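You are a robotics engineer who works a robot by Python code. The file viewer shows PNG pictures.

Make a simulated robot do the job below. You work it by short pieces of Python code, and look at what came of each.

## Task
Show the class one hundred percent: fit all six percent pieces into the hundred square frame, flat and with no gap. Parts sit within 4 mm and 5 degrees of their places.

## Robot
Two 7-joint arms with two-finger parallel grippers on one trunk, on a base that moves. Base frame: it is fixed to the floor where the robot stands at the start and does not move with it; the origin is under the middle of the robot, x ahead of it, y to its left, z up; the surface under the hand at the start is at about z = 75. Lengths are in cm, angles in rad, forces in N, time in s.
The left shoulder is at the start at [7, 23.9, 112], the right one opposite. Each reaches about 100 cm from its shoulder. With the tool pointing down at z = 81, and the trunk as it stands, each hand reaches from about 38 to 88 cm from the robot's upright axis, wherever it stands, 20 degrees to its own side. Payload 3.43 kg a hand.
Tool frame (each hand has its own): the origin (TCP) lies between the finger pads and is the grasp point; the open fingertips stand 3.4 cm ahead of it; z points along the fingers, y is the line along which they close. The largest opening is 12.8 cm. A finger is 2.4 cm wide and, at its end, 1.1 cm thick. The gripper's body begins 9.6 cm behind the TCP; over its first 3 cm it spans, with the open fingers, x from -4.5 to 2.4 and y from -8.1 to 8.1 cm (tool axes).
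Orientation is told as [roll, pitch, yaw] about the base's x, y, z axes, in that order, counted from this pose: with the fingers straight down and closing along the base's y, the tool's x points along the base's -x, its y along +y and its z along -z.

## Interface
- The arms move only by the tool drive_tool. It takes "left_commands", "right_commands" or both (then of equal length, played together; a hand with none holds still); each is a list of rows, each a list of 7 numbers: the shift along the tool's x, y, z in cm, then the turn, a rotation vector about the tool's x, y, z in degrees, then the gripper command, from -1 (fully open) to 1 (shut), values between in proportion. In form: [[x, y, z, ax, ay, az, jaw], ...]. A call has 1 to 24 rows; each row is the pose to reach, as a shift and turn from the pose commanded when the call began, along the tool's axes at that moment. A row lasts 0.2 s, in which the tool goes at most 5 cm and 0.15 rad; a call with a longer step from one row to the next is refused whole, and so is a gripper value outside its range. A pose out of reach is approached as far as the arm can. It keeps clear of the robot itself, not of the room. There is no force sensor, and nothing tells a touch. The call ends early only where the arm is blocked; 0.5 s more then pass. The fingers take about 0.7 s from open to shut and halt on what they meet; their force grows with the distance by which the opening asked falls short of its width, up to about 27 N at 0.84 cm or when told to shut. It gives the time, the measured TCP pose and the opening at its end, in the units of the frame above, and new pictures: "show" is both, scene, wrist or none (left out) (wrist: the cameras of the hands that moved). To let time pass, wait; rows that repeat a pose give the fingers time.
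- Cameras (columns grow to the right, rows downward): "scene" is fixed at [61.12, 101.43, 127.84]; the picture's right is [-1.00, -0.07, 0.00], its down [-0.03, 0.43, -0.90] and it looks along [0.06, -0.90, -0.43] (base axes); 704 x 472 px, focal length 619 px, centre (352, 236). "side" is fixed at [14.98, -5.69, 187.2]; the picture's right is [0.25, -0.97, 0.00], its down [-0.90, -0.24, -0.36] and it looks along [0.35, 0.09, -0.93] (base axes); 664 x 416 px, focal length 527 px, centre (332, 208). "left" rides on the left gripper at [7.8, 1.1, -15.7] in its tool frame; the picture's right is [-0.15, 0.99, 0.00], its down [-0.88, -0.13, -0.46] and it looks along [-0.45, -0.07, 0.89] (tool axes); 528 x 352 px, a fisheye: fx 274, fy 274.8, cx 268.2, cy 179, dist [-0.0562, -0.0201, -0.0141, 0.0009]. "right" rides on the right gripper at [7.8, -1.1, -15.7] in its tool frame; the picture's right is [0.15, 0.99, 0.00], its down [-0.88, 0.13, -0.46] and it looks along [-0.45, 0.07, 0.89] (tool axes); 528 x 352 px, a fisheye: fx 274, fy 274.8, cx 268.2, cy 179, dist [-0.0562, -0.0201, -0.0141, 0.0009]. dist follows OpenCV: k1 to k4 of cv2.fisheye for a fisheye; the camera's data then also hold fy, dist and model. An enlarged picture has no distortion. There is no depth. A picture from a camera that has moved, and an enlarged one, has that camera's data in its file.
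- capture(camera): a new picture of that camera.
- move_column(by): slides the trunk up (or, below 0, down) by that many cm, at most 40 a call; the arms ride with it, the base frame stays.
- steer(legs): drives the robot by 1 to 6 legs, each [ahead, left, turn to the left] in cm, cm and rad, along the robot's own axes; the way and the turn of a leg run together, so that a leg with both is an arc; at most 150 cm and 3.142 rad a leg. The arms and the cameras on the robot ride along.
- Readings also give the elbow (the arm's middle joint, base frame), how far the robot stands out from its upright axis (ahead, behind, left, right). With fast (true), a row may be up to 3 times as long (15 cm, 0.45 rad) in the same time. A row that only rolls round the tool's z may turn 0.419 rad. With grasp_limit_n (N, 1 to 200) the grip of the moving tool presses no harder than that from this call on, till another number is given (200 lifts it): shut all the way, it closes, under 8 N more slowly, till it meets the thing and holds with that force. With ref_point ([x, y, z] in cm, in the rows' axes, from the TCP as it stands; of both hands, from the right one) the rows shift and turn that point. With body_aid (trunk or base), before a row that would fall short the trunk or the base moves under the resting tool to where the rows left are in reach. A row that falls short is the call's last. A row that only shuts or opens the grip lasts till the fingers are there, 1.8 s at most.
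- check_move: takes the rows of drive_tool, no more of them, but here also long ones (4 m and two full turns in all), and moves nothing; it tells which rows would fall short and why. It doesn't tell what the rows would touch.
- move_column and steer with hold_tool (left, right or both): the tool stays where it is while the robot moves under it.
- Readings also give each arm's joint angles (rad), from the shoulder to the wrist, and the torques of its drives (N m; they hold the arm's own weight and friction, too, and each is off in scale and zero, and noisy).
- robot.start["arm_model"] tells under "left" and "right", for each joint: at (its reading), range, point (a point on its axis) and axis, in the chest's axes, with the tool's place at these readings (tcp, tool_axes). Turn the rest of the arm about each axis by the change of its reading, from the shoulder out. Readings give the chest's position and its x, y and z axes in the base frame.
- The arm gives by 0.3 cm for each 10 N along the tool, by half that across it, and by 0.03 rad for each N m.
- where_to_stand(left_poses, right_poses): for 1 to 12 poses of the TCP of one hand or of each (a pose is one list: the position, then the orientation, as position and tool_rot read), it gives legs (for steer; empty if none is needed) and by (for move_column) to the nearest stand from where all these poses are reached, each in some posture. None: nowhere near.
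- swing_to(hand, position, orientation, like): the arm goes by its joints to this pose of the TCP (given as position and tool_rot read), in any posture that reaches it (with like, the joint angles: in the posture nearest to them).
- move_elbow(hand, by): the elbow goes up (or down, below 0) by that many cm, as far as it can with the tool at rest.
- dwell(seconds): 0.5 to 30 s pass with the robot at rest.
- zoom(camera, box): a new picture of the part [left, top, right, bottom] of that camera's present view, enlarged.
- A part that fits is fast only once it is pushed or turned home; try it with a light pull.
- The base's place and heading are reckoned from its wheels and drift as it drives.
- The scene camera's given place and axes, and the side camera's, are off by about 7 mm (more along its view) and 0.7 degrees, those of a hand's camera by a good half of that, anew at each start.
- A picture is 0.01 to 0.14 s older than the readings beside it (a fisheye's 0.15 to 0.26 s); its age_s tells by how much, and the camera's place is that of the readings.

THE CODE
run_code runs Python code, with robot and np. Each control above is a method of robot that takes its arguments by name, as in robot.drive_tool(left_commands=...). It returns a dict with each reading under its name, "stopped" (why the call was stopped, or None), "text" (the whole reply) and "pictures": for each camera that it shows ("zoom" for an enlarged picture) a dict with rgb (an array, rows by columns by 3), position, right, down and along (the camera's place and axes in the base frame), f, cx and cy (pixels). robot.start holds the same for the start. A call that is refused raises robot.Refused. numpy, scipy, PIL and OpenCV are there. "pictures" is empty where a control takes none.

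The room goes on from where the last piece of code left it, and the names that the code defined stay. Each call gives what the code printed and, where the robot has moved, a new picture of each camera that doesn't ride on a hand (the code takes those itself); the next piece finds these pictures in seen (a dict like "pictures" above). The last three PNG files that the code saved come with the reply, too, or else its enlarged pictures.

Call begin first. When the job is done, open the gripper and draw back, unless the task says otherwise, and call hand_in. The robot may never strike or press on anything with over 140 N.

Request:
begin()

```text
The code runs in /workdir/runs/start0.
time_s: 0.0
left_position: [45.37, 26.03, 107.71]
left_tool_rot: [-0.002, 0.002, 0.0]
left_width: 12.8
left_joint angles: [1.656, 0.869, -1.056, 2.159, 1.965, -2.009, 1.393]
left_joint torques: [29.0, -0.52, 5.62, -1.96, 0.1, -0.2, 0.16]
left_elbow: [36.69, 54.86, 116.31]
right_position: [73.51, -12.38, 103.1]
right_tool_rot: [0.0, 0.002, 0.001]
right_width: 12.8
right_joint angles: [1.765, 0.316, -1.506, 1.112, -1.461, 1.761, -2.33]
right_joint torques: [31.09, 0.05, 10.89, -0.28, -0.34, 0.98, -0.13]
right_elbow: [47.88, -33.92, 120.36]
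trunk travel left (down, up): [-60.0, 34.0]
robot x, y, heading: [0.18, -0.09, -0.002]
stands out: [79.0, 29.9, 63.0, 41.7]
chest position: [0.54, 0.1, 112.05]
chest axes: [[1.0, 0.0, -0.0045], [0.0, 1.0, -0.0008], [0.0045, 0.0008, 1.0]]
at 0 s; pictures: scene, side
```

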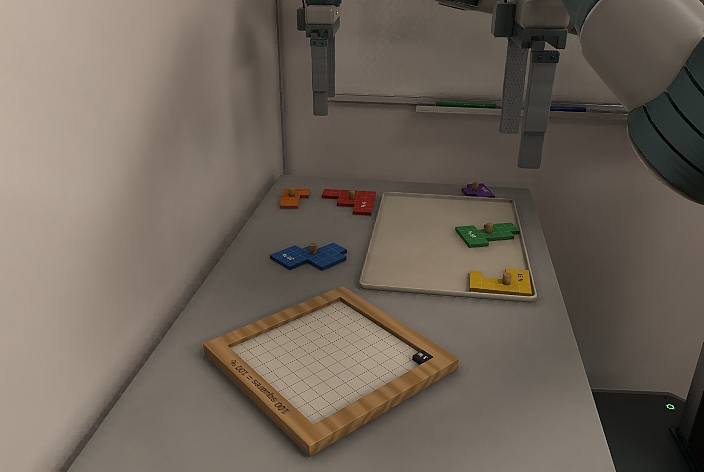

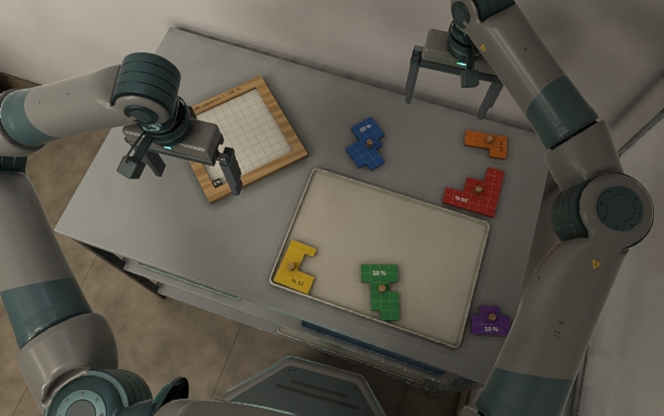

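```python
import numpy as np, cv2, time
from PIL import Image
print(robot.start.keys())
print({k:(v if k not in('pictures',) else None) for k,v in robot.start.items() if k!='text'})
for k,v in robot.start['pictures'].items():
    print(k,{a:b for a,b in v.items() if a!='rgb'})
def save(p,name,scale=1):
    im=Image.fromarray(p['rgb'] if isinstance(p,dict) else p)
    if scale!=1: im=im.resize((int(im.width*scale),int(im.height*scale)),Image.LANCZOS)
    im.save(name)
r=robot.capture(camera='left'); pl=r['pictures']['left']; save(pl,'l.png',2)
print({a:b for a,b in pl.items() if a!='rgb'})
r=robot.capture(camera='right'); pr=r['pictures']['right']; save(pr,'r.png',2)
r=robot.zoom(camera='side',box=[260,100,530,360]); z=r['pictures']['zoom']; save(z,'z.png')
print({a:b for a,b in z.items() if a!='rgb'}, z['rgb'].shape)
```

```text
dict_keys(['stopped', 'text', 'time_s', 'left_position', 'left_tool_rot', 'left_width', 'left_joint angles', 'left_joint torques', 'left_elbow', 'right_position', 'right_tool_rot', 'right_width', 'right_joint angles', 'right_joint torques', 'right_elbow', 'trunk travel left (down, up)', 'robot x, y, heading', 'stands out', 'chest position', 'chest axes', 'pictures', 'arm_model'])
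{'stopped': None, 'time_s': 0.0, 'left_position': [45.37, 26.03, 107.71], 'left_tool_rot': [-0.002, 0.002, 0.0], 'left_width': 12.8, 'left_joint angles': [1.656, 0.869, -1.056, 2.159, 1.965, -2.009, 1.393], 'left_joint torques': [29.0, -0.52, 5.62, -1.96, 0.1, -0.2, 0.16], 'left_elbow': [36.69, 54.86, 116.31], 'right_position': [73.51, -12.38, 103.1], 'right_tool_rot': [0.0, 0.002, 0.001], 'right_width': 12.8, 'right_joint angles': [1.765, 0.316, -1.506, 1.112, -1.461, 1.761, -2.33], 'right_joint torques': [31.09, 0.05, 10.89, -0.28, -0.34, 0.98, -0.13], 'right_elbow': [47.88, -33.92, 120.36], 'trunk travel left (down, up)': [-60.0, 34.0], 'robot x, y, heading': [0.18, -0.09, -0.002], 'stands out': [79.0, 29.9, 63.0, 41.7], 'chest position': [0.54, 0.1, 112.05], 'chest axes': [[1.0, 0.0, -0.0045], [0.0, 1.0, -0.0008], [0.0045, 0.0008, 1.0]], 'pictures': None, 'arm_model': {'left': {'at': [1.65702, 0.86935, -1.05575, 2.15967, 1.96489, -2.00905, 1.3933], 'range': [[-1.15192, 2.96706], [-0.40143, 2.56563], [-2.56563, 2.56563], [0.03491, 2.51327], [-2.86234, 2.86234], [-2.00713, 2.00713], [-3.00197, 3.00197]], 'point': [[6.5, 16.24, 0.08], [6.5, 23.85, 0.09], [14.76, 33.67, 0.84], [36.04, 54.74, 4.41], [40.59, 46.19, 10.15], [44.18, 25.79, 19.87], [44.22, 25.79, 14.37]], 'axis': [[0.0, -1.0, -0.0008], [-0.0906, -0.0008, 0.9959], [-0.6427, -0.7639, -0.0591], [0.4536, -0.3172, -0.8328], [-0.1565, 0.8916, -0.4249], [-0.9843, -0.1765, -0.0077], [-0.0077, -0.0007, 1.0]], 'slides': [False, False, False, False, False, False, False], 'tcp': [44.36, 25.8, -3.73], 'tool_axes': [[-1.0, 0.0001, -0.0077], [0.0001, 1.0, 0.0007], [0.0077, 0.0007, -1.0]]}, 'right': {'at': [1.76453, 0.31556, -1.50622, 1.11125, -1.46154, 1.76104, -2.32914], 'range': [[-1.15192, 2.96706], [-0.40143, 2.56563],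 [-2.56563, 2.56563], [0.03491, 2.51327], [-2.86234, 2.86234], [-2.00713, 2.00713], [-3.00197, 3.00197]], 'point': [[6.5, -16.42, 0.05], [6.5, -24.03, 0.05], [18.48, -28.02, 2.45], [47.37, -34.24, 8.47], [56.94, -28.85, 10.93], [72.37, -12.54, 15.39], [72.41, -12.53, 9.89]], 'axis': [[0.0, -1.0, -0.0008], [0.197, 0.0008, -0.9804], [0.932, -0.3105, 0.187], [-0.2162, -0.0621, 0.9744], [0.6741, 0.7125, 0.195], [-0.7257, 0.688, -0.0053], [0.008, 0.0008, -1.0]], 'slides': [False, False, False, False, False, False, False], 'tcp': [72.56, -12.52, -8.21], 'tool_axes': [[-1.0, 0.0004, -0.008], [0.0004, 1.0, 0.0008], [0.008, 0.0008, -1.0]]}}}
scene {'position': array([ 61.12, 101.43, 127.84]), 'right': array([-0.9976, -0.0699,  0.    ]), 'down': array([-0.0303,  0.4327, -0.901 ]), 'along': array([ 0.063 , -0.8988, -0.4338]), 'f': 619.0, 'cx': 352.0, 'cy': 236.0, 'age_s': 0.038}
right {'position': array([ 65.66, -13.53, 118.76]), 'right': array([-0.1458,  0.9893, -0.0022]), 'down': array([0.8805, 0.1307, 0.4556]), 'along': array([ 0.451 ,  0.0645, -0.8902]), 'f': 274.0, 'cx': 268.2, 'cy': 179.0, 'fy': 274.8, 'dist': array([-0.0562, -0.0201, -0.0141,  0.0009]), 'model': 'fisheye', 'age_s': 0.243}
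left {'position': array([ 37.57,  27.17, 123.38]), 'right': array([ 1.469e-01,  9.891e-01, -5.000e-04]), 'down': array([ 0.8815, -0.1307,  0.4539]), 'along': array([ 0.4488, -0.0671, -0.8911]), 'f': 274.0, 'cx': 268.2, 'cy': 179.0, 'fy': 274.8, 'dist': array([-0.0562, -0.0201, -0.0141,  0.0009]), 'model': 'fisheye', 'age_s': 0.188}
side {'position': array([ 14.98,  -5.69, 187.2 ]), 'right': array([ 0.2535, -0.9673,  0.    ]), 'down': array([-0.9008, -0.2361, -0.3643]), 'along': array([ 0.3524,  0.0924, -0.9313]), 'f': 526.9, 'cx': 332.0, 'cy': 208.0, 'age_s': 0.025}
{'position': array([ 37.57,  27.17, 123.38]), 'right': array([ 1.469e-01,  9.891e-01, -5.000e-04]), 'down': array([ 0.8815, -0.1307,  0.4539]), 'along': array([ 0.4488, -0.0671, -0.8911]), 'f': 274.0, 'cx': 268.2, 'cy': 179.0, 'fy': 274.8, 'dist': array([-0.0562, -0.0201, -0.0141,  0.0009]), 'model': 'fisheye', 'age_s': 0.188}
{'position': array([ 14.98,  -5.69, 187.2 ]), 'right': array([ 0.2535, -0.9673,  0.    ]), 'down': array([-0.9008, -0.2361, -0.3643]), 'along': array([ 0.3524,  0.0924, -0.9313]), 'f': 843.1, 'cx': 231.2, 'cy': 172.8, 'age_s': 0.025} (416, 664, 3)
at 0 s; pictures: l.png, r.png, z.png
```

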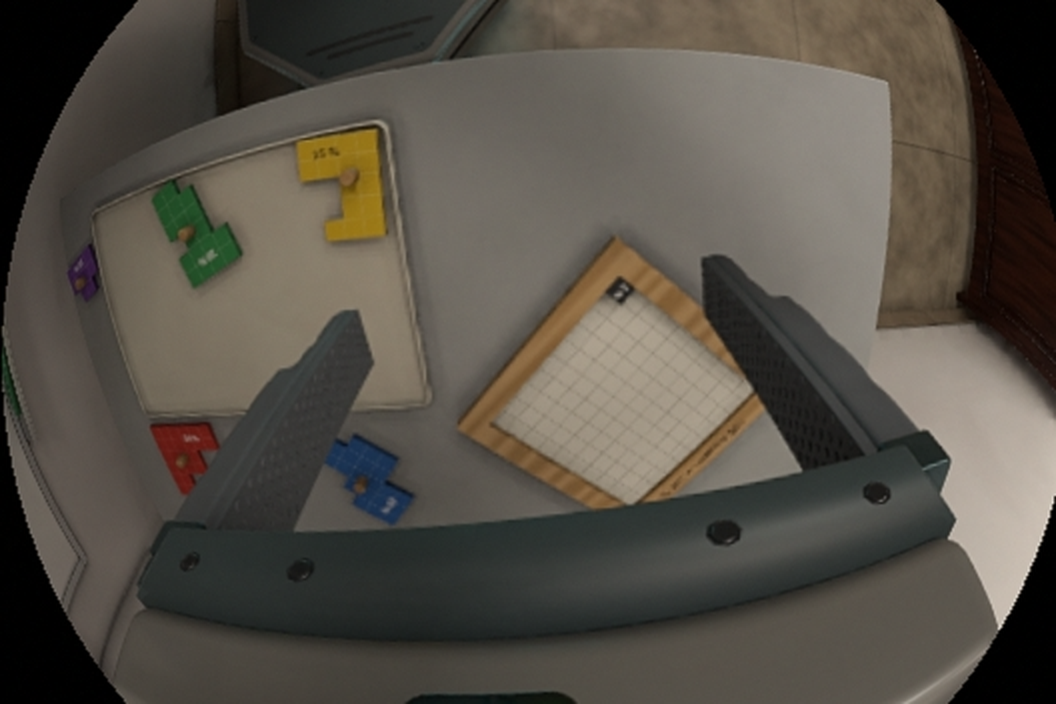

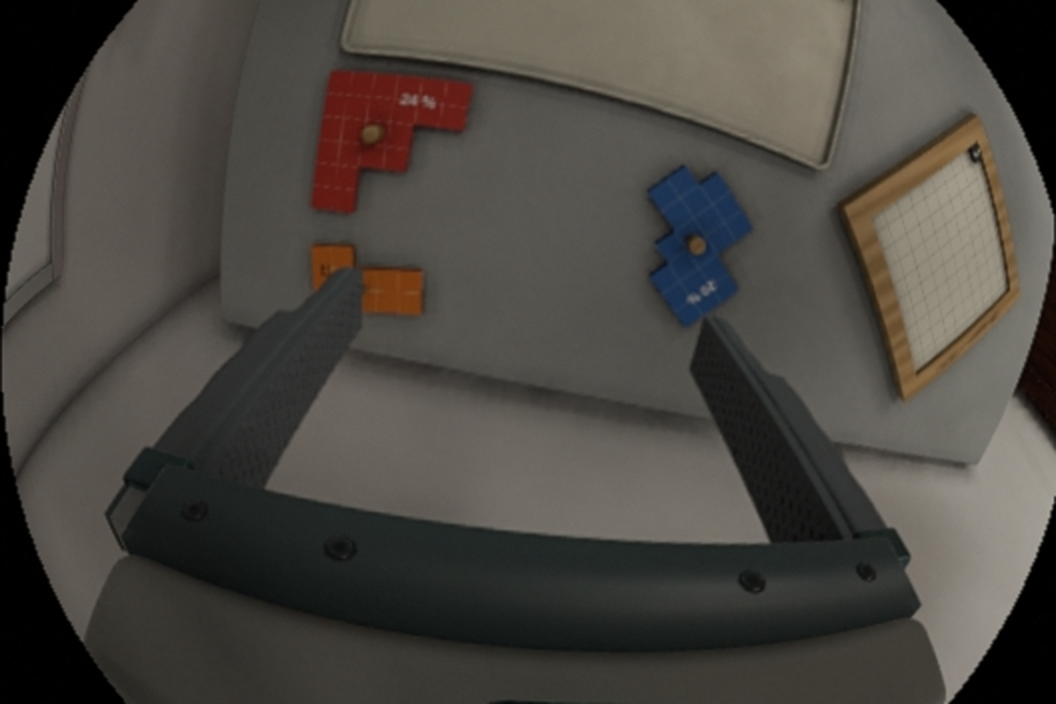

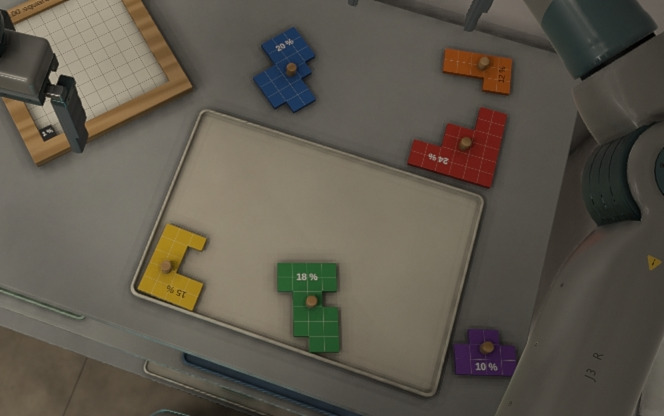

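```python
def project(p,P):
    P=np.asarray(P,float); d=P-p['position']
    x=d@p['right']; y=d@p['down']; z=d@p['along']
    if p.get('model')=='fisheye':
        r=np.hypot(x,y); th=np.arctan2(r,z); k=p['dist']
        td=th*(1+k[0]*th**2+k[1]*th**4+k[2]*th**6+k[3]*th**8)
        s=td/np.maximum(r,1e-9)
        return np.stack([p['cx']+p['f']*x*s,p['cy']+p['fy']*y*s],-1)
    return np.stack([p['cx']+p['f']*x/z,p['cy']+p.get('fy',p['f'])*y/z],-1)
def ray(p,uv):
    uv=np.asarray(uv,float)
    a=(uv[...,0]-p['cx'])/p['f']; b=(uv[...,1]-p['cy'])/p.get('fy',p['f'])
    if p.get('model')=='fisheye':
        td=np.hypot(a,b); th=td.copy(); k=p['dist']
        for i in range(20):
            f=th*(1+k[0]*th**2+k[1]*th**4+k[2]*th**6+k[3]*th**8)-td
            df=1+3*k[0]*th**2+5*k[1]*th**4+7*k[2]*th**6+9*k[3]*th**8
            th=th-f/df
        s=np.sin(th)/np.maximum(td,1e-9); x=a*s;y=b*s;z=np.cos(th)
    else:
        n=np.sqrt(a*a+b*b+1); x=a/n;y=b/n;z=1/n
    return x[...,None]*p['right']+y[...,None]*p['down']+z[...,None]*p['along']
def hit(p,uv,z):
    d=ray(p,uv); t=(z-p['position'][2])/d[...,2]
    return p['position']+t[...,None]*d
def ortho(p,c,half,z,ppc=30,ang=0):
    # top view: up = +x (rotated by ang), right = -y
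    n=int(2*half*ppc); u=(np.arange(n)+0.5)/ppc-half
    U,V=np.meshgrid(u,u); a=-V; b=-U
    X=c[0]+a*np.cos(ang)-b*np.sin(ang); Y=c[1]+a*np.sin(ang)+b*np.cos(ang)
    uv=project(p,np.stack([X,Y,np.full_like(X,z)],-1)).astype(np.float32)
    return cv2.remap(p['rgb'],uv[...,0],uv[...,1],cv2.INTER_CUBIC)
side=robot.start['pictures']['side']
pcs={'blue':(368,144),'orange':(487,143),'red':(477,192),'yellow':(297,267),'green':(382,290),'purple':(491,320)}
Z0={};tiles=[]
for k,(u,v) in pcs.items():
    z=robot.zoom(camera='side',box=[u-55,v-35,u+55,v+35])['pictures']['zoom']; Z0[k]=z
    c=hit(side,[u,v],76); print(k,c)
    tiles.append(ortho(z,c,8,76,28))
save(np.vstack([np.hstack(tiles[:3]),np.hstack(tiles[3:])]),'pcs.png')
z=robot.zoom(camera='scene',box=[190,275,470,462])['pictures']['zoom']; save(z,'fr.png',1.5); ZF=z
c=hit(robot.start['pictures']['scene'],[333,362],76);print(c)
save(ortho(z,c,19,76,22),'fro.png')
```

```text
blue [75.04415567  1.20325329 76.        ]
orange [ 82.48826244 -26.14301531  76.        ]
red [ 69.29874985 -25.8248361   76.        ]
yellow [41.82711574  9.20579362 76.        ]
green [41.57210255 -9.75705992 76.        ]
purple [ 41.15240436 -33.21434458  76.        ]
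[68.46537114 33.51610491 76.        ]
at 0 s; pictures: pcs.png, fr.png, fro.png
```

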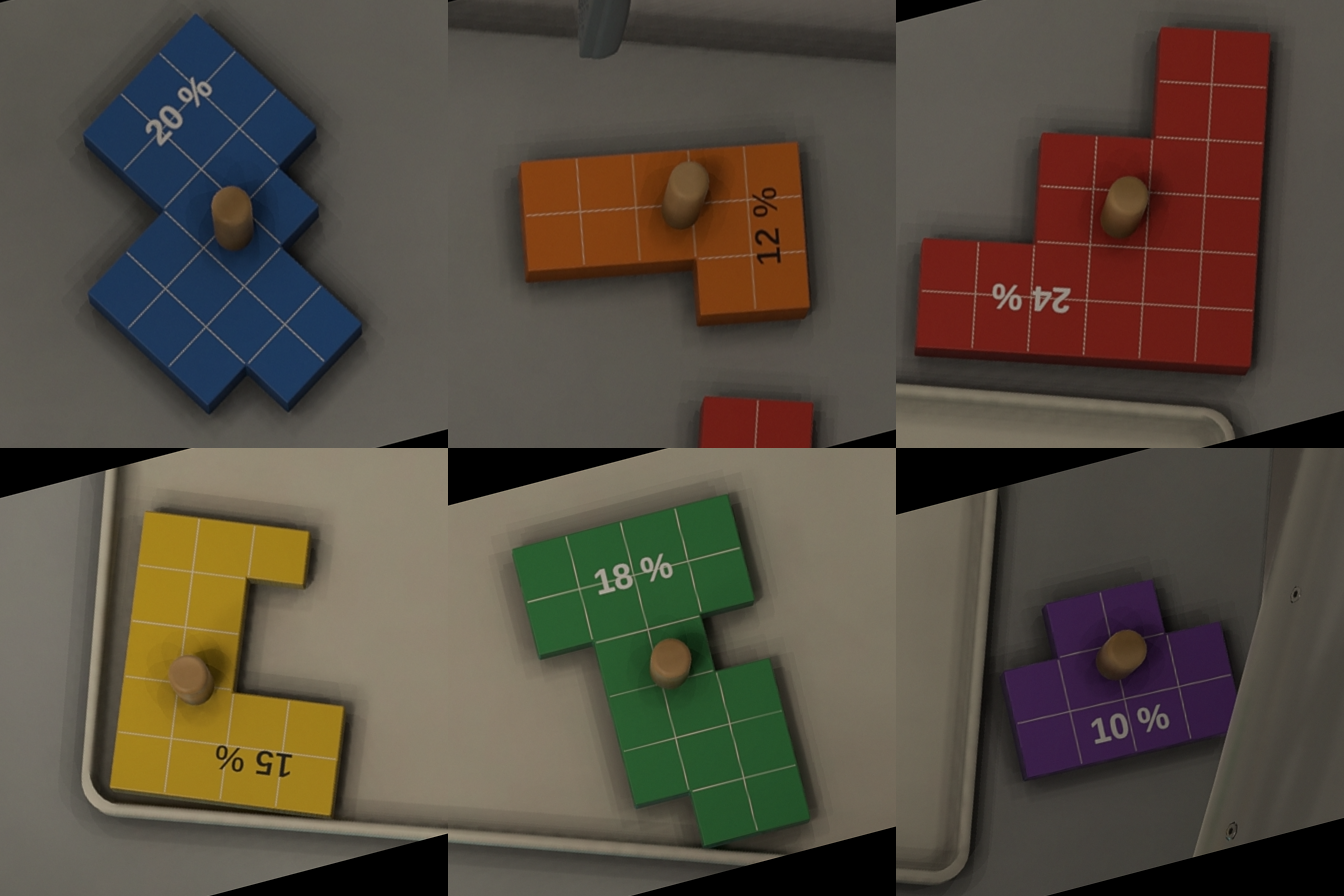

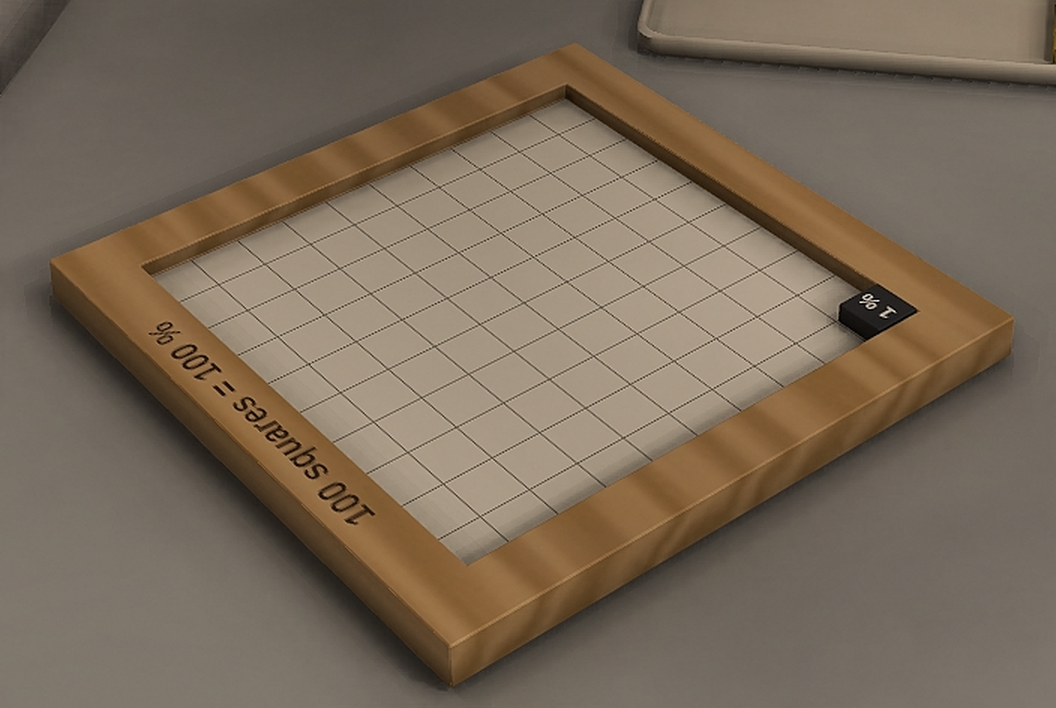

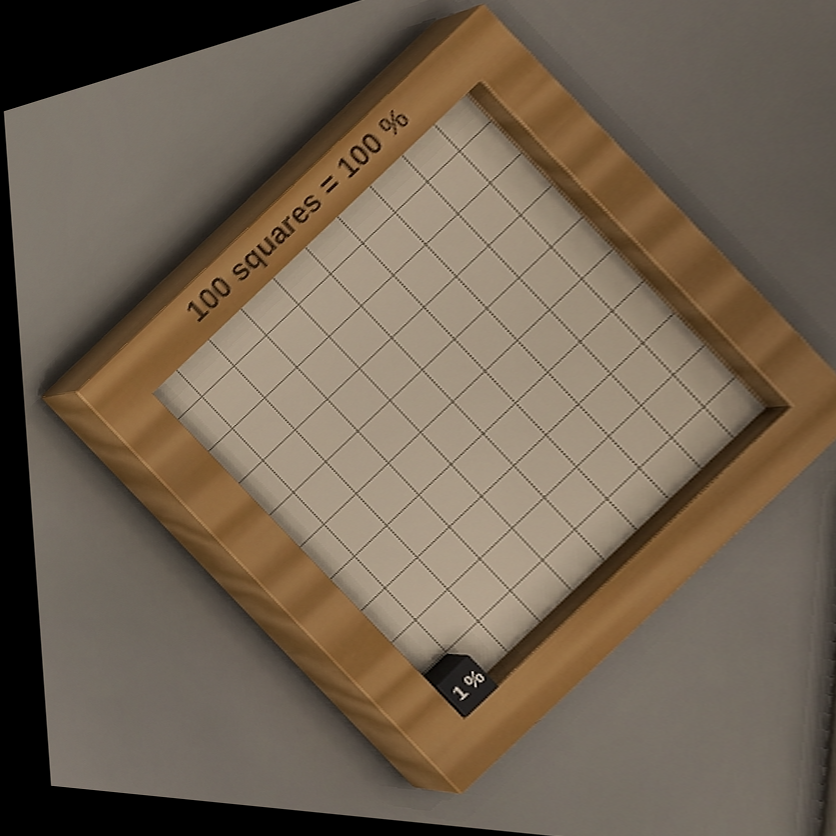

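```python
SH={'orange':["XXXXX","XXXXX","...XX"],
'red':["....XX","....XX","..XXXX","..XXXX","XXXXXX","XXXXXX"],
'yellow':["XXX.","XX..","XX..","XXXX","XXXX"],
'green':["XXXX","XXXX",".XX.",".XXX",".XXX","..XX"],
'purple':[".XX.","XXXX","XXXX"],
'blue':["..XXX","..XXX","XXXXX","XXXX.","XXX..",".XX.."]}
M={k:np.array([[c=='X' for c in r] for r in v]) for k,v in SH.items()}
sols=[]
def rec(B,left,pl):
    if not left: sols.append((B.copy(),dict(pl))); return
    r,c=np.argwhere(B=='.')[0]
    for k in left:
        for q in range(4):
            m=np.rot90(M[k],q); c0=c-np.argmax(m[0]); h,w=m.shape
            if c0<0 or c0+w>10 or r+h>10: continue
            sub=B[r:r+h,c0:c0+w]
            if (sub[m]!='.').any(): continue
            B2=B.copy(); B2[r:r+h,c0:c0+w][m]=k[0].upper()
            rec(B2,[x for x in left if x!=k],{**pl,k:(q,int(r),int(c0))})
B=np.full((10,10),'.'); B[9,0]='#'
rec(B,list(M),{})
for B,pl in sols:
    print('\n'.join(' '.join(r) for r in B)); print(pl)
```

```text
R R R R R R Y Y Y Y
R R R R R R Y Y Y Y
R R R R G G G G Y Y
R R R R G G G G Y Y
R R B B B G G Y Y Y
R R B B B G G G O O
B B B B B G G G O O
B B B B P P G G O O
B B B P P P P O O O
# B B P P P P O O O
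{'red': (2, 0, 0), 'yellow': (2, 0, 6), 'green': (0, 2, 4), 'blue': (0, 4, 0), 'orange': (3, 5, 7), 'purple': (0, 7, 3)}
at 0 s; pictures: none, as the robot has not moved
```

```python
SOL=sols[0][1]
scene=robot.start['pictures']['scene']
for n,uv in dict(tfl=(283,175),tfr=(530,188),tnear=(615,470),tfar=(68,470)).items(): print(n,hit(scene,uv,75))
for n,uv in dict(a=(170,27),b=(55,231),c=(548,145),d=(485,385)).items(): print(n,hit(side,uv,75))
save(ortho(side,(58,5),65,75,8),'top.png')
z=robot.zoom(camera='scene',box=[250,0,700,300])['pictures']['zoom']; save(z,'z.png',1.5)
z=robot.zoom(camera='scene',box=[440,215,550,300])['pictures']['zoom']; save(z,'z2.png',1.5)
from scipy.spatial.transform import Rotation as Rot
R0=np.diag([-1.,1,-1])
def Rof(rpy): return Rot.from_euler('xyz',rpy).as_matrix()@R0
def rpyof(R): return Rot.from_matrix(R@R0).as_euler('xyz')
ST=dict(robot.start)
def pose(h,r=None):
    r=r or ST
    return np.array(r[h+'_position'],float),Rof(r[h+'_tool_rot'])
def rowto(p0,Ra,p,R,j):
    return list(Ra.T@(np.array(p)-p0))+list(np.degrees(Rot.from_matrix(Ra.T@R).as_rotvec()))+[j]
def chk(h,wps):
    p0,Ra=pose(h)
    rows=[rowto(p0,Ra,w[:3],Rof([0,0,np.radians(w[3])]),-1) for w in wps]
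    return robot.check_move(**{h+'_commands':[[float(x) for x in r] for r in rows]})['text']
print(chk('left',[(68,33,90,0),(68,33,81,0),(74,36,81,45),(74,36,81,-45),(74,36,81,-90)]))
print(chk('left',[(75,1,90,0),(75,1,81,0),(42,9,81,0),(42,-10,81,0)]))
print(chk('right',[(82.5,-26,90,0),(82.5,-26,81,0),(69,-26,81,0),(41,-33,81,0)]))
```

```text
tfl [ 88.25730466 -41.56300525  75.        ]
tfr [ 28.95699698 -36.85847671  75.        ]
tnear [35.71590159 49.23673736 75.        ]
tfar [95.86764605 53.45145963 75.        ]
a [96.24673308 59.85072191 75.        ]
b [36.27918194 64.27129463 75.        ]
c [ 86.2663462 -40.5617378  75.       ]
d [ 28.12094865 -34.2058852   75.        ]
every row is in reach
every row is in reach
every row is in reach
at 0 s; pictures: scene, side, top.png, z.png, z2.png
```

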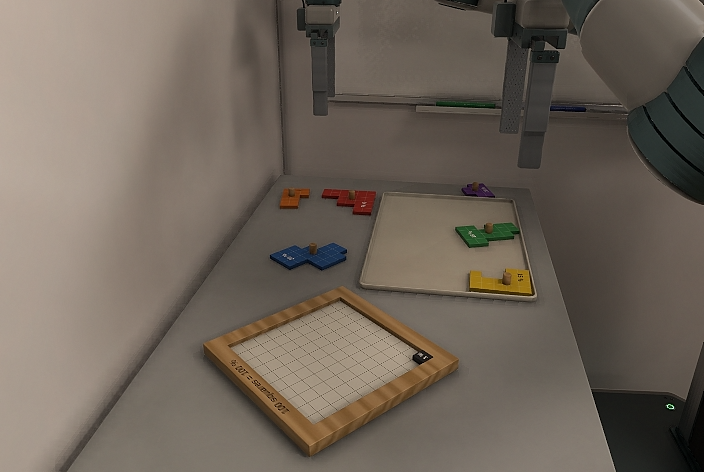

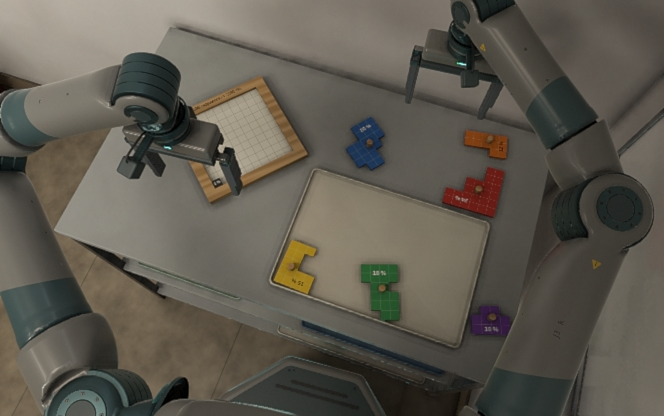

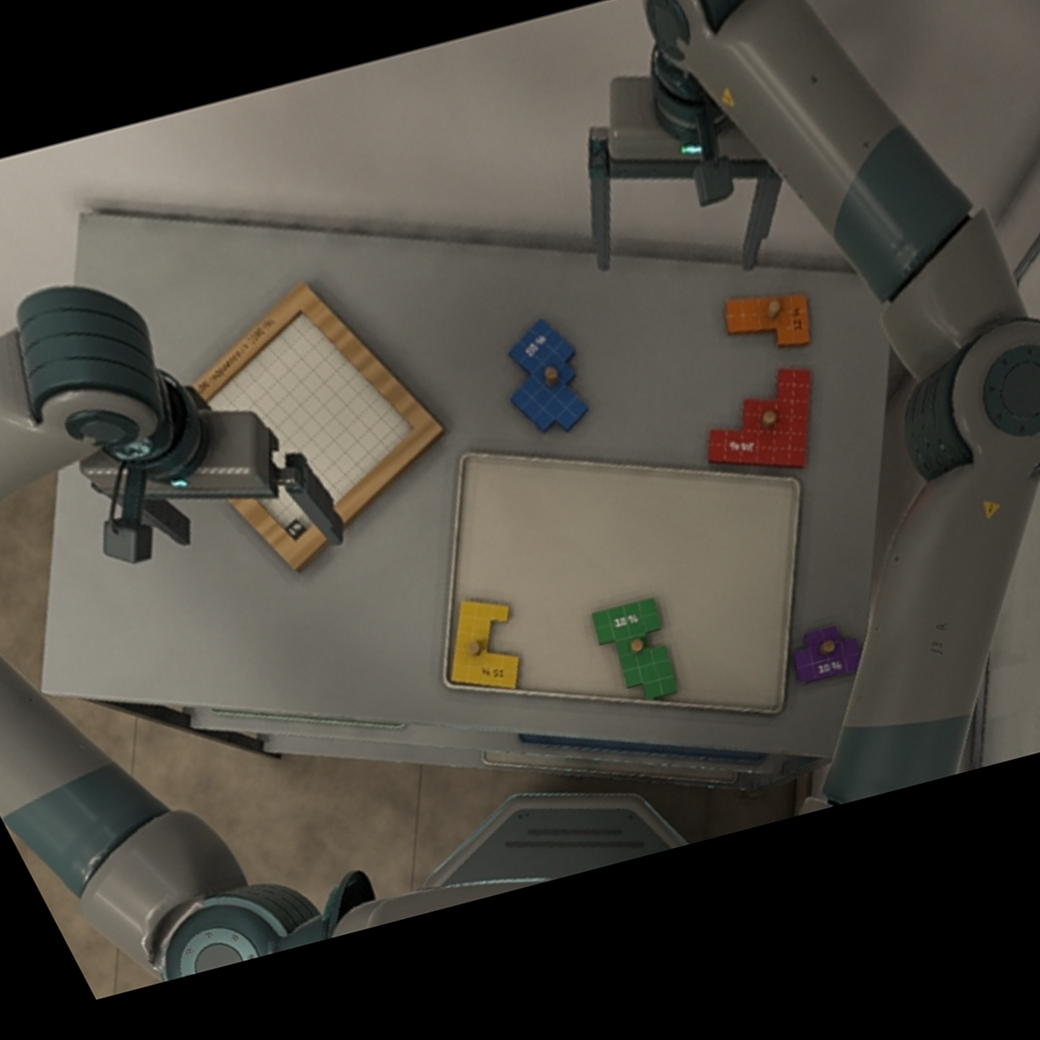

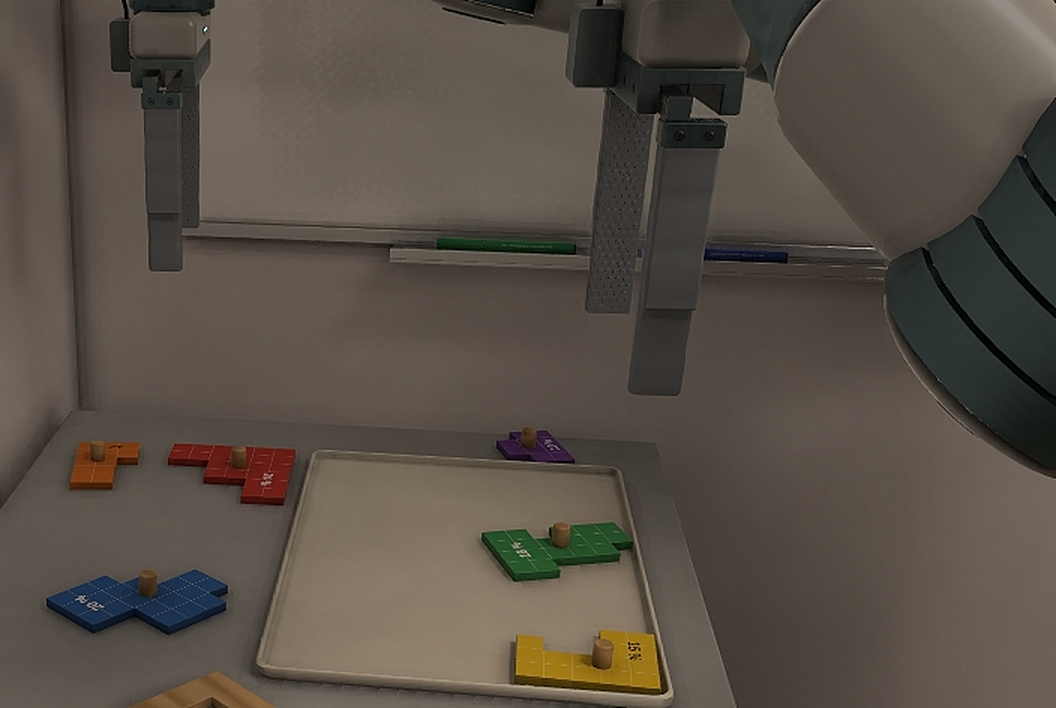

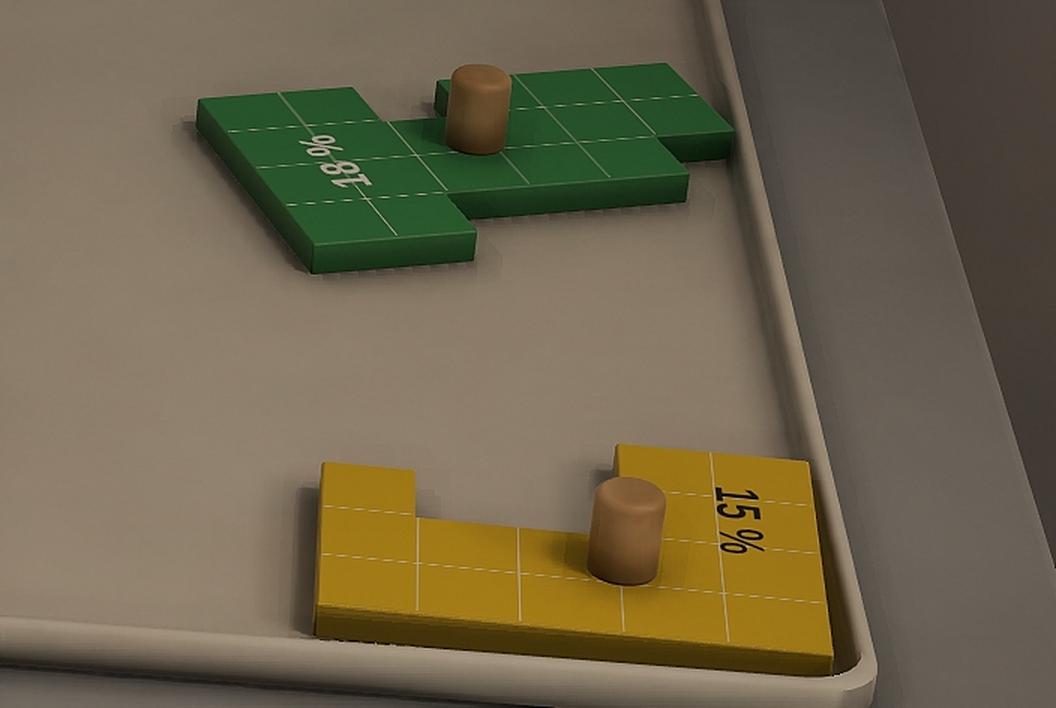

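```python
JAW={'left':-1.0,'right':-1.0}
def upd(r):
    for k,v in r.items():
        if k not in('pictures','text'): ST[k]=v
    return r
def jw(w): return 1-2*w/12.8
def drive(h,rows,**kw):
    r=robot.drive_tool(**{h+'_commands':[[float(x) for x in q] for q in rows]},**kw); upd(r)
    if r['stopped']: print('STOPPED',r['stopped'])
    return r
def go(h,p,yaw=None,jaw=None,v=3.0,w=0.11,R=None,verbose=True,hold=1,**kw):
    p=np.array(p,float)
    if R is None: R=Rof([0,0,np.radians(yaw)])
    if jaw is not None: JAW[h]=jaw
    for it in range(6):
        p0,Ra=pose(h)
        d=Ra.T@(p-p0); rv=Rot.from_matrix(Ra.T@R).as_rotvec()
        n=int(max(1,np.ceil(np.linalg.norm(d)/v),np.ceil(np.linalg.norm(rv)/w)))
        m=min(n,24-hold)
        rows=[list(d*(i+1)/n)+list(np.degrees(rv)*(i+1)/n)+[JAW[h]] for i in range(m)]
        rows+= [rows[-1]]*hold
        r=drive(h,rows,**kw)
        if m==n or r['stopped']: break
    if verbose: stat(h)
    return r
def stat(h):
    print(h,'t',ST['time_s'],ST[h+'_position'],np.round(np.degrees(ST[h+'_tool_rot']),2),'w',ST[h+'_width'],'elb',ST[h+'_elbow'],'q',ST[h+'_joint angles'],'out',ST['stands out'])
def cap(h):
    r=upd(robot.capture(camera=h)); p=r['pictures'][h]; p['tool']=pose(h); return p
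def zoom(cam,box):
    r=upd(robot.zoom(camera=cam,box=[float(b) for b in box])); p=r['pictures']['zoom']
    if cam in('left','right'): p['tool']=pose(cam)
    return p
go('left',(64,33,92),0)
p=cap('left'); save(p,'l.png',2)
z=zoom('left',[268-150,150-100,268+150,150+100]); save(z,'z.png',2)
print({a:b for a,b in z.items() if a!='rgb'},z['rgb'].shape)
print({a:b for a,b in p.items() if a!='rgb'})
```

```text
left t 3.2 [63.77, 33.11, 92.36] [-0.11  0.11  0.  ] w 12.8 elb [37.38, 54.6, 112.62] q [1.59, 0.864, -1.477, 1.648, 1.59, -1.676, 0.785] out [79.1, 29.9, 62.2, 41.6]
{'position': array([ 56.03,  34.25, 107.89]), 'right': array([ 0.1456,  0.9893, -0.0024]), 'down': array([ 0.8817, -0.1286,  0.4539]), 'along': array([ 0.4488, -0.0683, -0.891 ]), 'f': 372.0, 'cx': 264.4, 'cy': 320.2, 'age_s': 0.182, 'tool': (array([63.77, 33.11, 92.36]), array([[-9.99998000e-01, -3.99999467e-06, -1.99999467e-03],
       [-4.23516474e-22,  9.99998000e-01, -1.99999867e-03],
       [ 1.99999867e-03, -1.99999467e-03, -9.99996000e-01]]))} (528, 528, 3)
{'position': array([ 56.03,  34.25, 107.89]), 'right': array([ 0.1456,  0.9893, -0.0024]), 'down': array([ 0.8817, -0.1286,  0.4539]), 'along': array([ 0.4488, -0.0683, -0.891 ]), 'f': 274.0, 'cx': 268.2, 'cy': 179.0, 'fy': 274.8, 'dist': array([-0.0562, -0.0201, -0.0141,  0.0009]), 'model': 'fisheye', 'age_s': 0.182, 'tool': (array([63.77, 33.11, 92.36]), array([[-9.99998000e-01, -3.99999467e-06, -1.99999467e-03],
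       [-4.23516474e-22,  9.99998000e-01, -1.99999867e-03],
       [ 1.99999867e-03, -1.99999467e-03, -9.99996000e-01]]))}
at 3 s; pictures: scene, side, l.png, z.png
```

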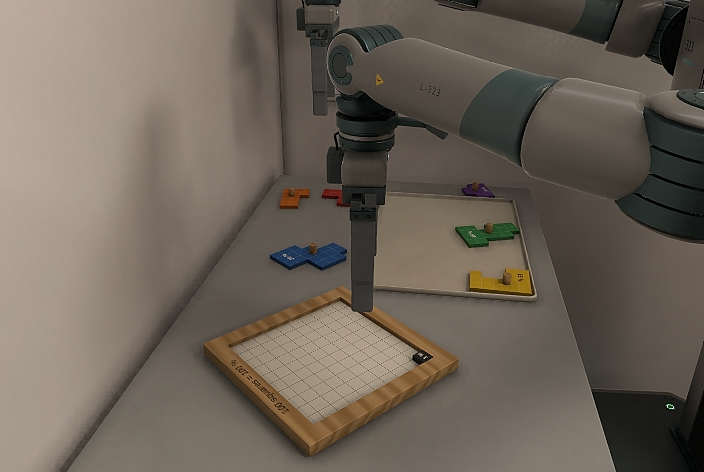

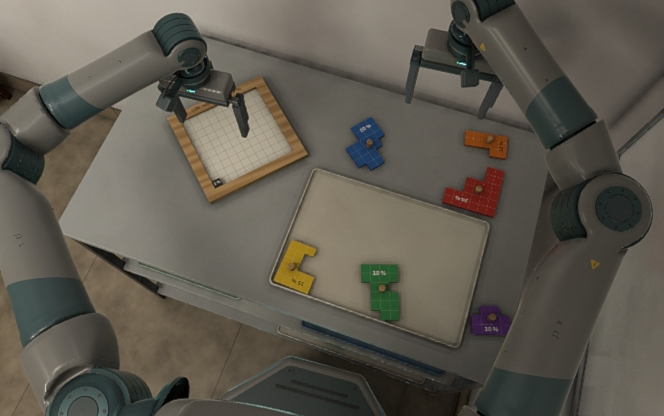

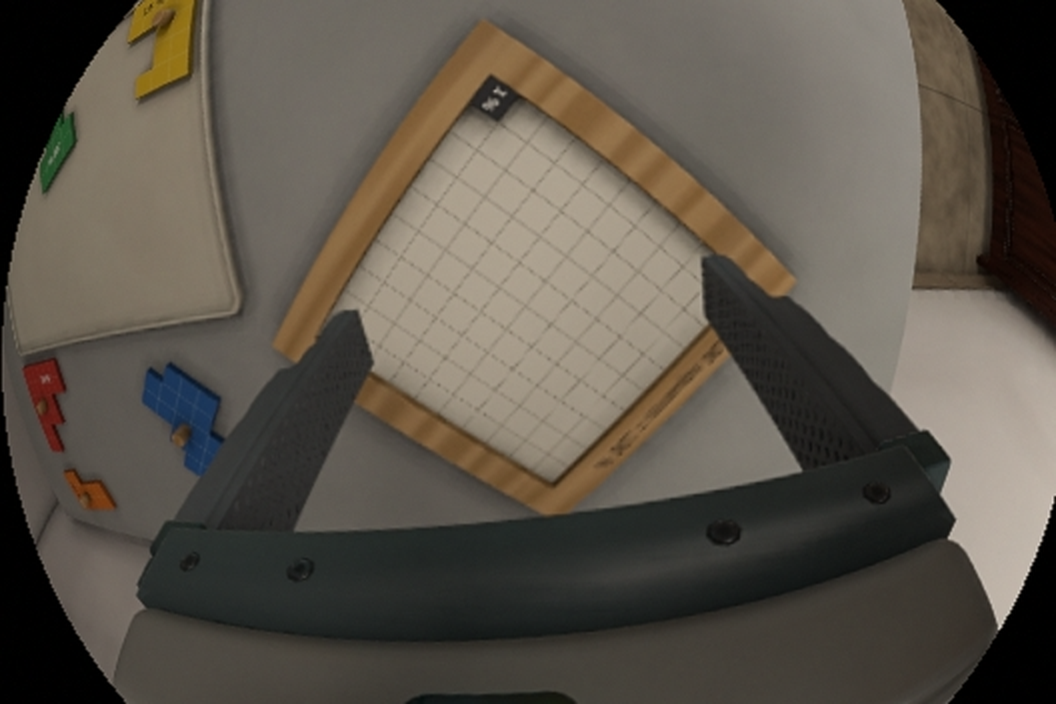

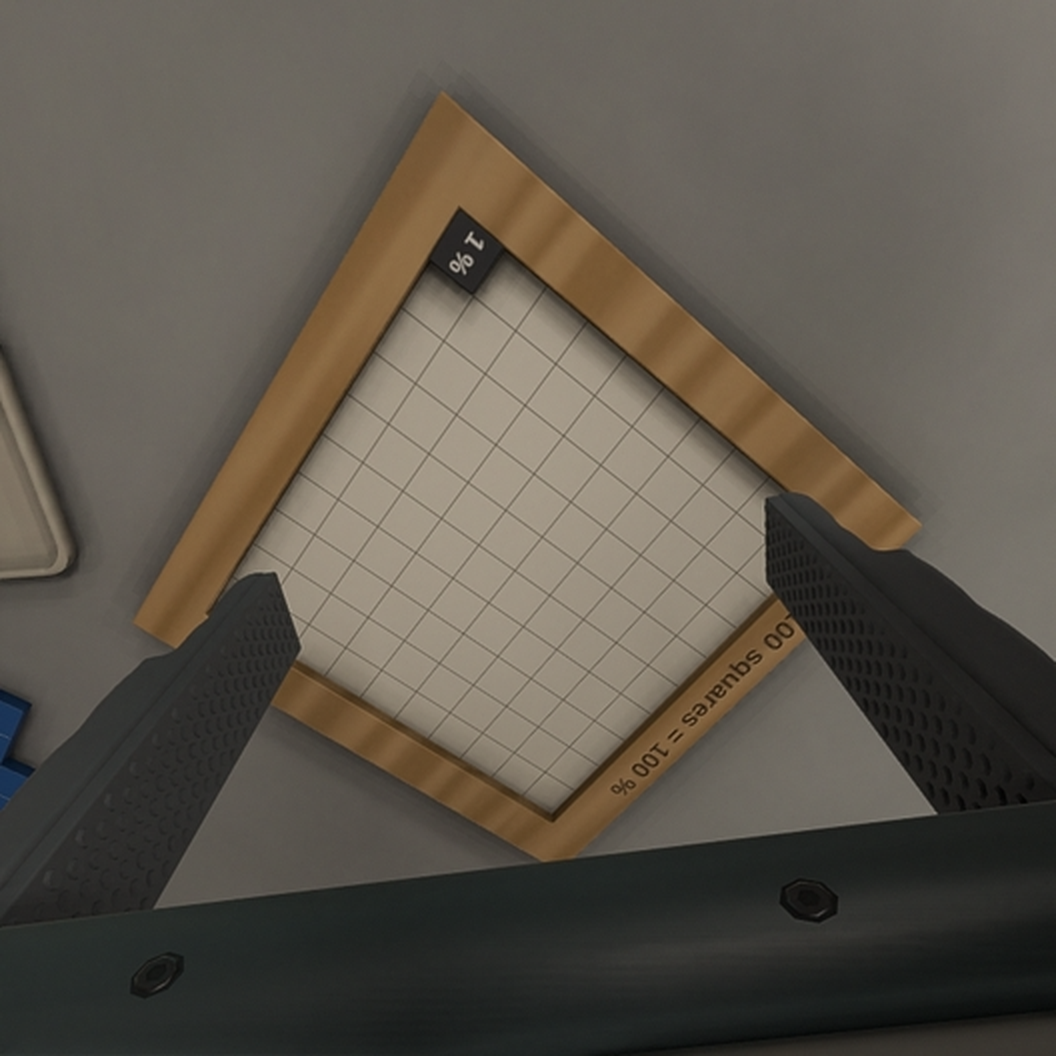

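```python
BOX=[118,50,418,250]
views=[z]
def view(h='left',box=BOX):
    robot.dwell(seconds=0.5)
    return zoom(h,box)
for (x,y,zz,rp) in [(66,33,86,(0,0,0)),(66,33,86,(0,0,-45)),(67,34,86,(0,0,-90)),(67,33,88,(0,0,45)),(66,31,86,(0,0,90)),(66,33,90,(15,0,30)),(66,33,90,(-15,0,0)),(66,33,90,(0,15,0)),(66,33,90,(0,-15,-20)),(62,28,98,(0,0,0))]:
    go('left',(x,y,zz),R=Rof(np.radians(rp)))
    views.append(view())
save(np.vstack([np.hstack([v['rgb'] for v in views[i:i+3]]) for i in (1,4,7)]),'v.png',0.8)
```

```text
left t 4.4 [66.07, 33.14, 85.69] [ 0.46 -0.06  0.  ] w 12.8 elb [38.3, 53.02, 109.34] q [1.491, 0.826, -1.499, 1.571, 1.506, -1.585, 0.744] out [79.0, 29.9, 60.9, 41.7]
left t 7.0 [66.08, 32.59, 86.09] [ -0.23  -0.06 -45.21] w 12.8 elb [38.81, 52.97, 110.57] q [1.511, 0.82, -1.522, 1.566, 1.529, -1.573, -0.044] out [79.0, 29.9, 60.7, 41.7]
left t 9.7 [66.9, 33.95, 86.04] [ 1.10e-01 -6.00e-02 -8.99e+01] w 12.8 elb [38.43, 52.97, 110.05] q [1.501, 0.822, -1.515, 1.522, 1.517, -1.567, -0.869] out [79.0, 29.9, 60.7, 41.7]
left t 15.2 [67.17, 33.06, 87.98] [-0.06 -0.06 45.26] w 12.8 elb [39.08, 52.59, 110.91] q [1.504, 0.803, -1.477, 1.522, 1.518, -1.611, 1.503] out [79.1, 29.9, 60.3, 41.8]
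left t 17.9 [65.86, 31.11, 86.14] [-1.10e-01  6.00e-02  8.99e+01] w 12.8 elb [39.07, 52.41, 109.22] q [1.457, 0.798, -1.461, 1.583, 1.487, -1.595, 2.349] out [79.0, 29.9, 60.2, 41.9]
left t 21.3 [66.16, 32.74, 89.83] [15.24 -0.17 29.79] w 12.8 elb [42.27, 48.51, 113.32] q [1.621, 0.686, -1.62, 1.463, 1.532, -1.81, 1.286] out [79.1, 29.9, 56.2, 41.7]
left t 23.7 [65.94, 33.22, 90.18] [-15.3    0.11   0.29] w 12.8 elb [36.04, 55.38, 110.22] q [1.492, 0.904, -1.401, 1.515, 1.731, -1.52, 0.614] out [79.0, 29.9, 63.5, 41.6]
left t 25.7 [65.96, 32.92, 89.97] [-0.06 14.73 -0.11] w 12.8 elb [41.73, 49.07, 112.05] q [1.574, 0.703, -1.541, 1.306, 1.709, -1.812, 0.621] out [79.0, 29.9, 56.6, 41.7]
left t 27.9 [65.83, 32.94, 90.01] [ -0.06 -14.44 -20.17] w 12.8 elb [34.3, 57.03, 110.66] q [1.511, 0.953, -1.452, 1.766, 1.435, -1.419, 0.463] out [79.0, 29.9, 64.8, 41.6]
left t 29.9 [62.03, 27.97, 97.88] [-0.23 -0.34  0.06] w 12.8 elb [38.68, 52.42, 115.94] q [1.71, 0.801, -1.485, 1.709, 1.684, -1.731, 0.923] out [79.0, 29.9, 60.2, 41.5]
at 30 s; pictures: scene, side, v.png
```

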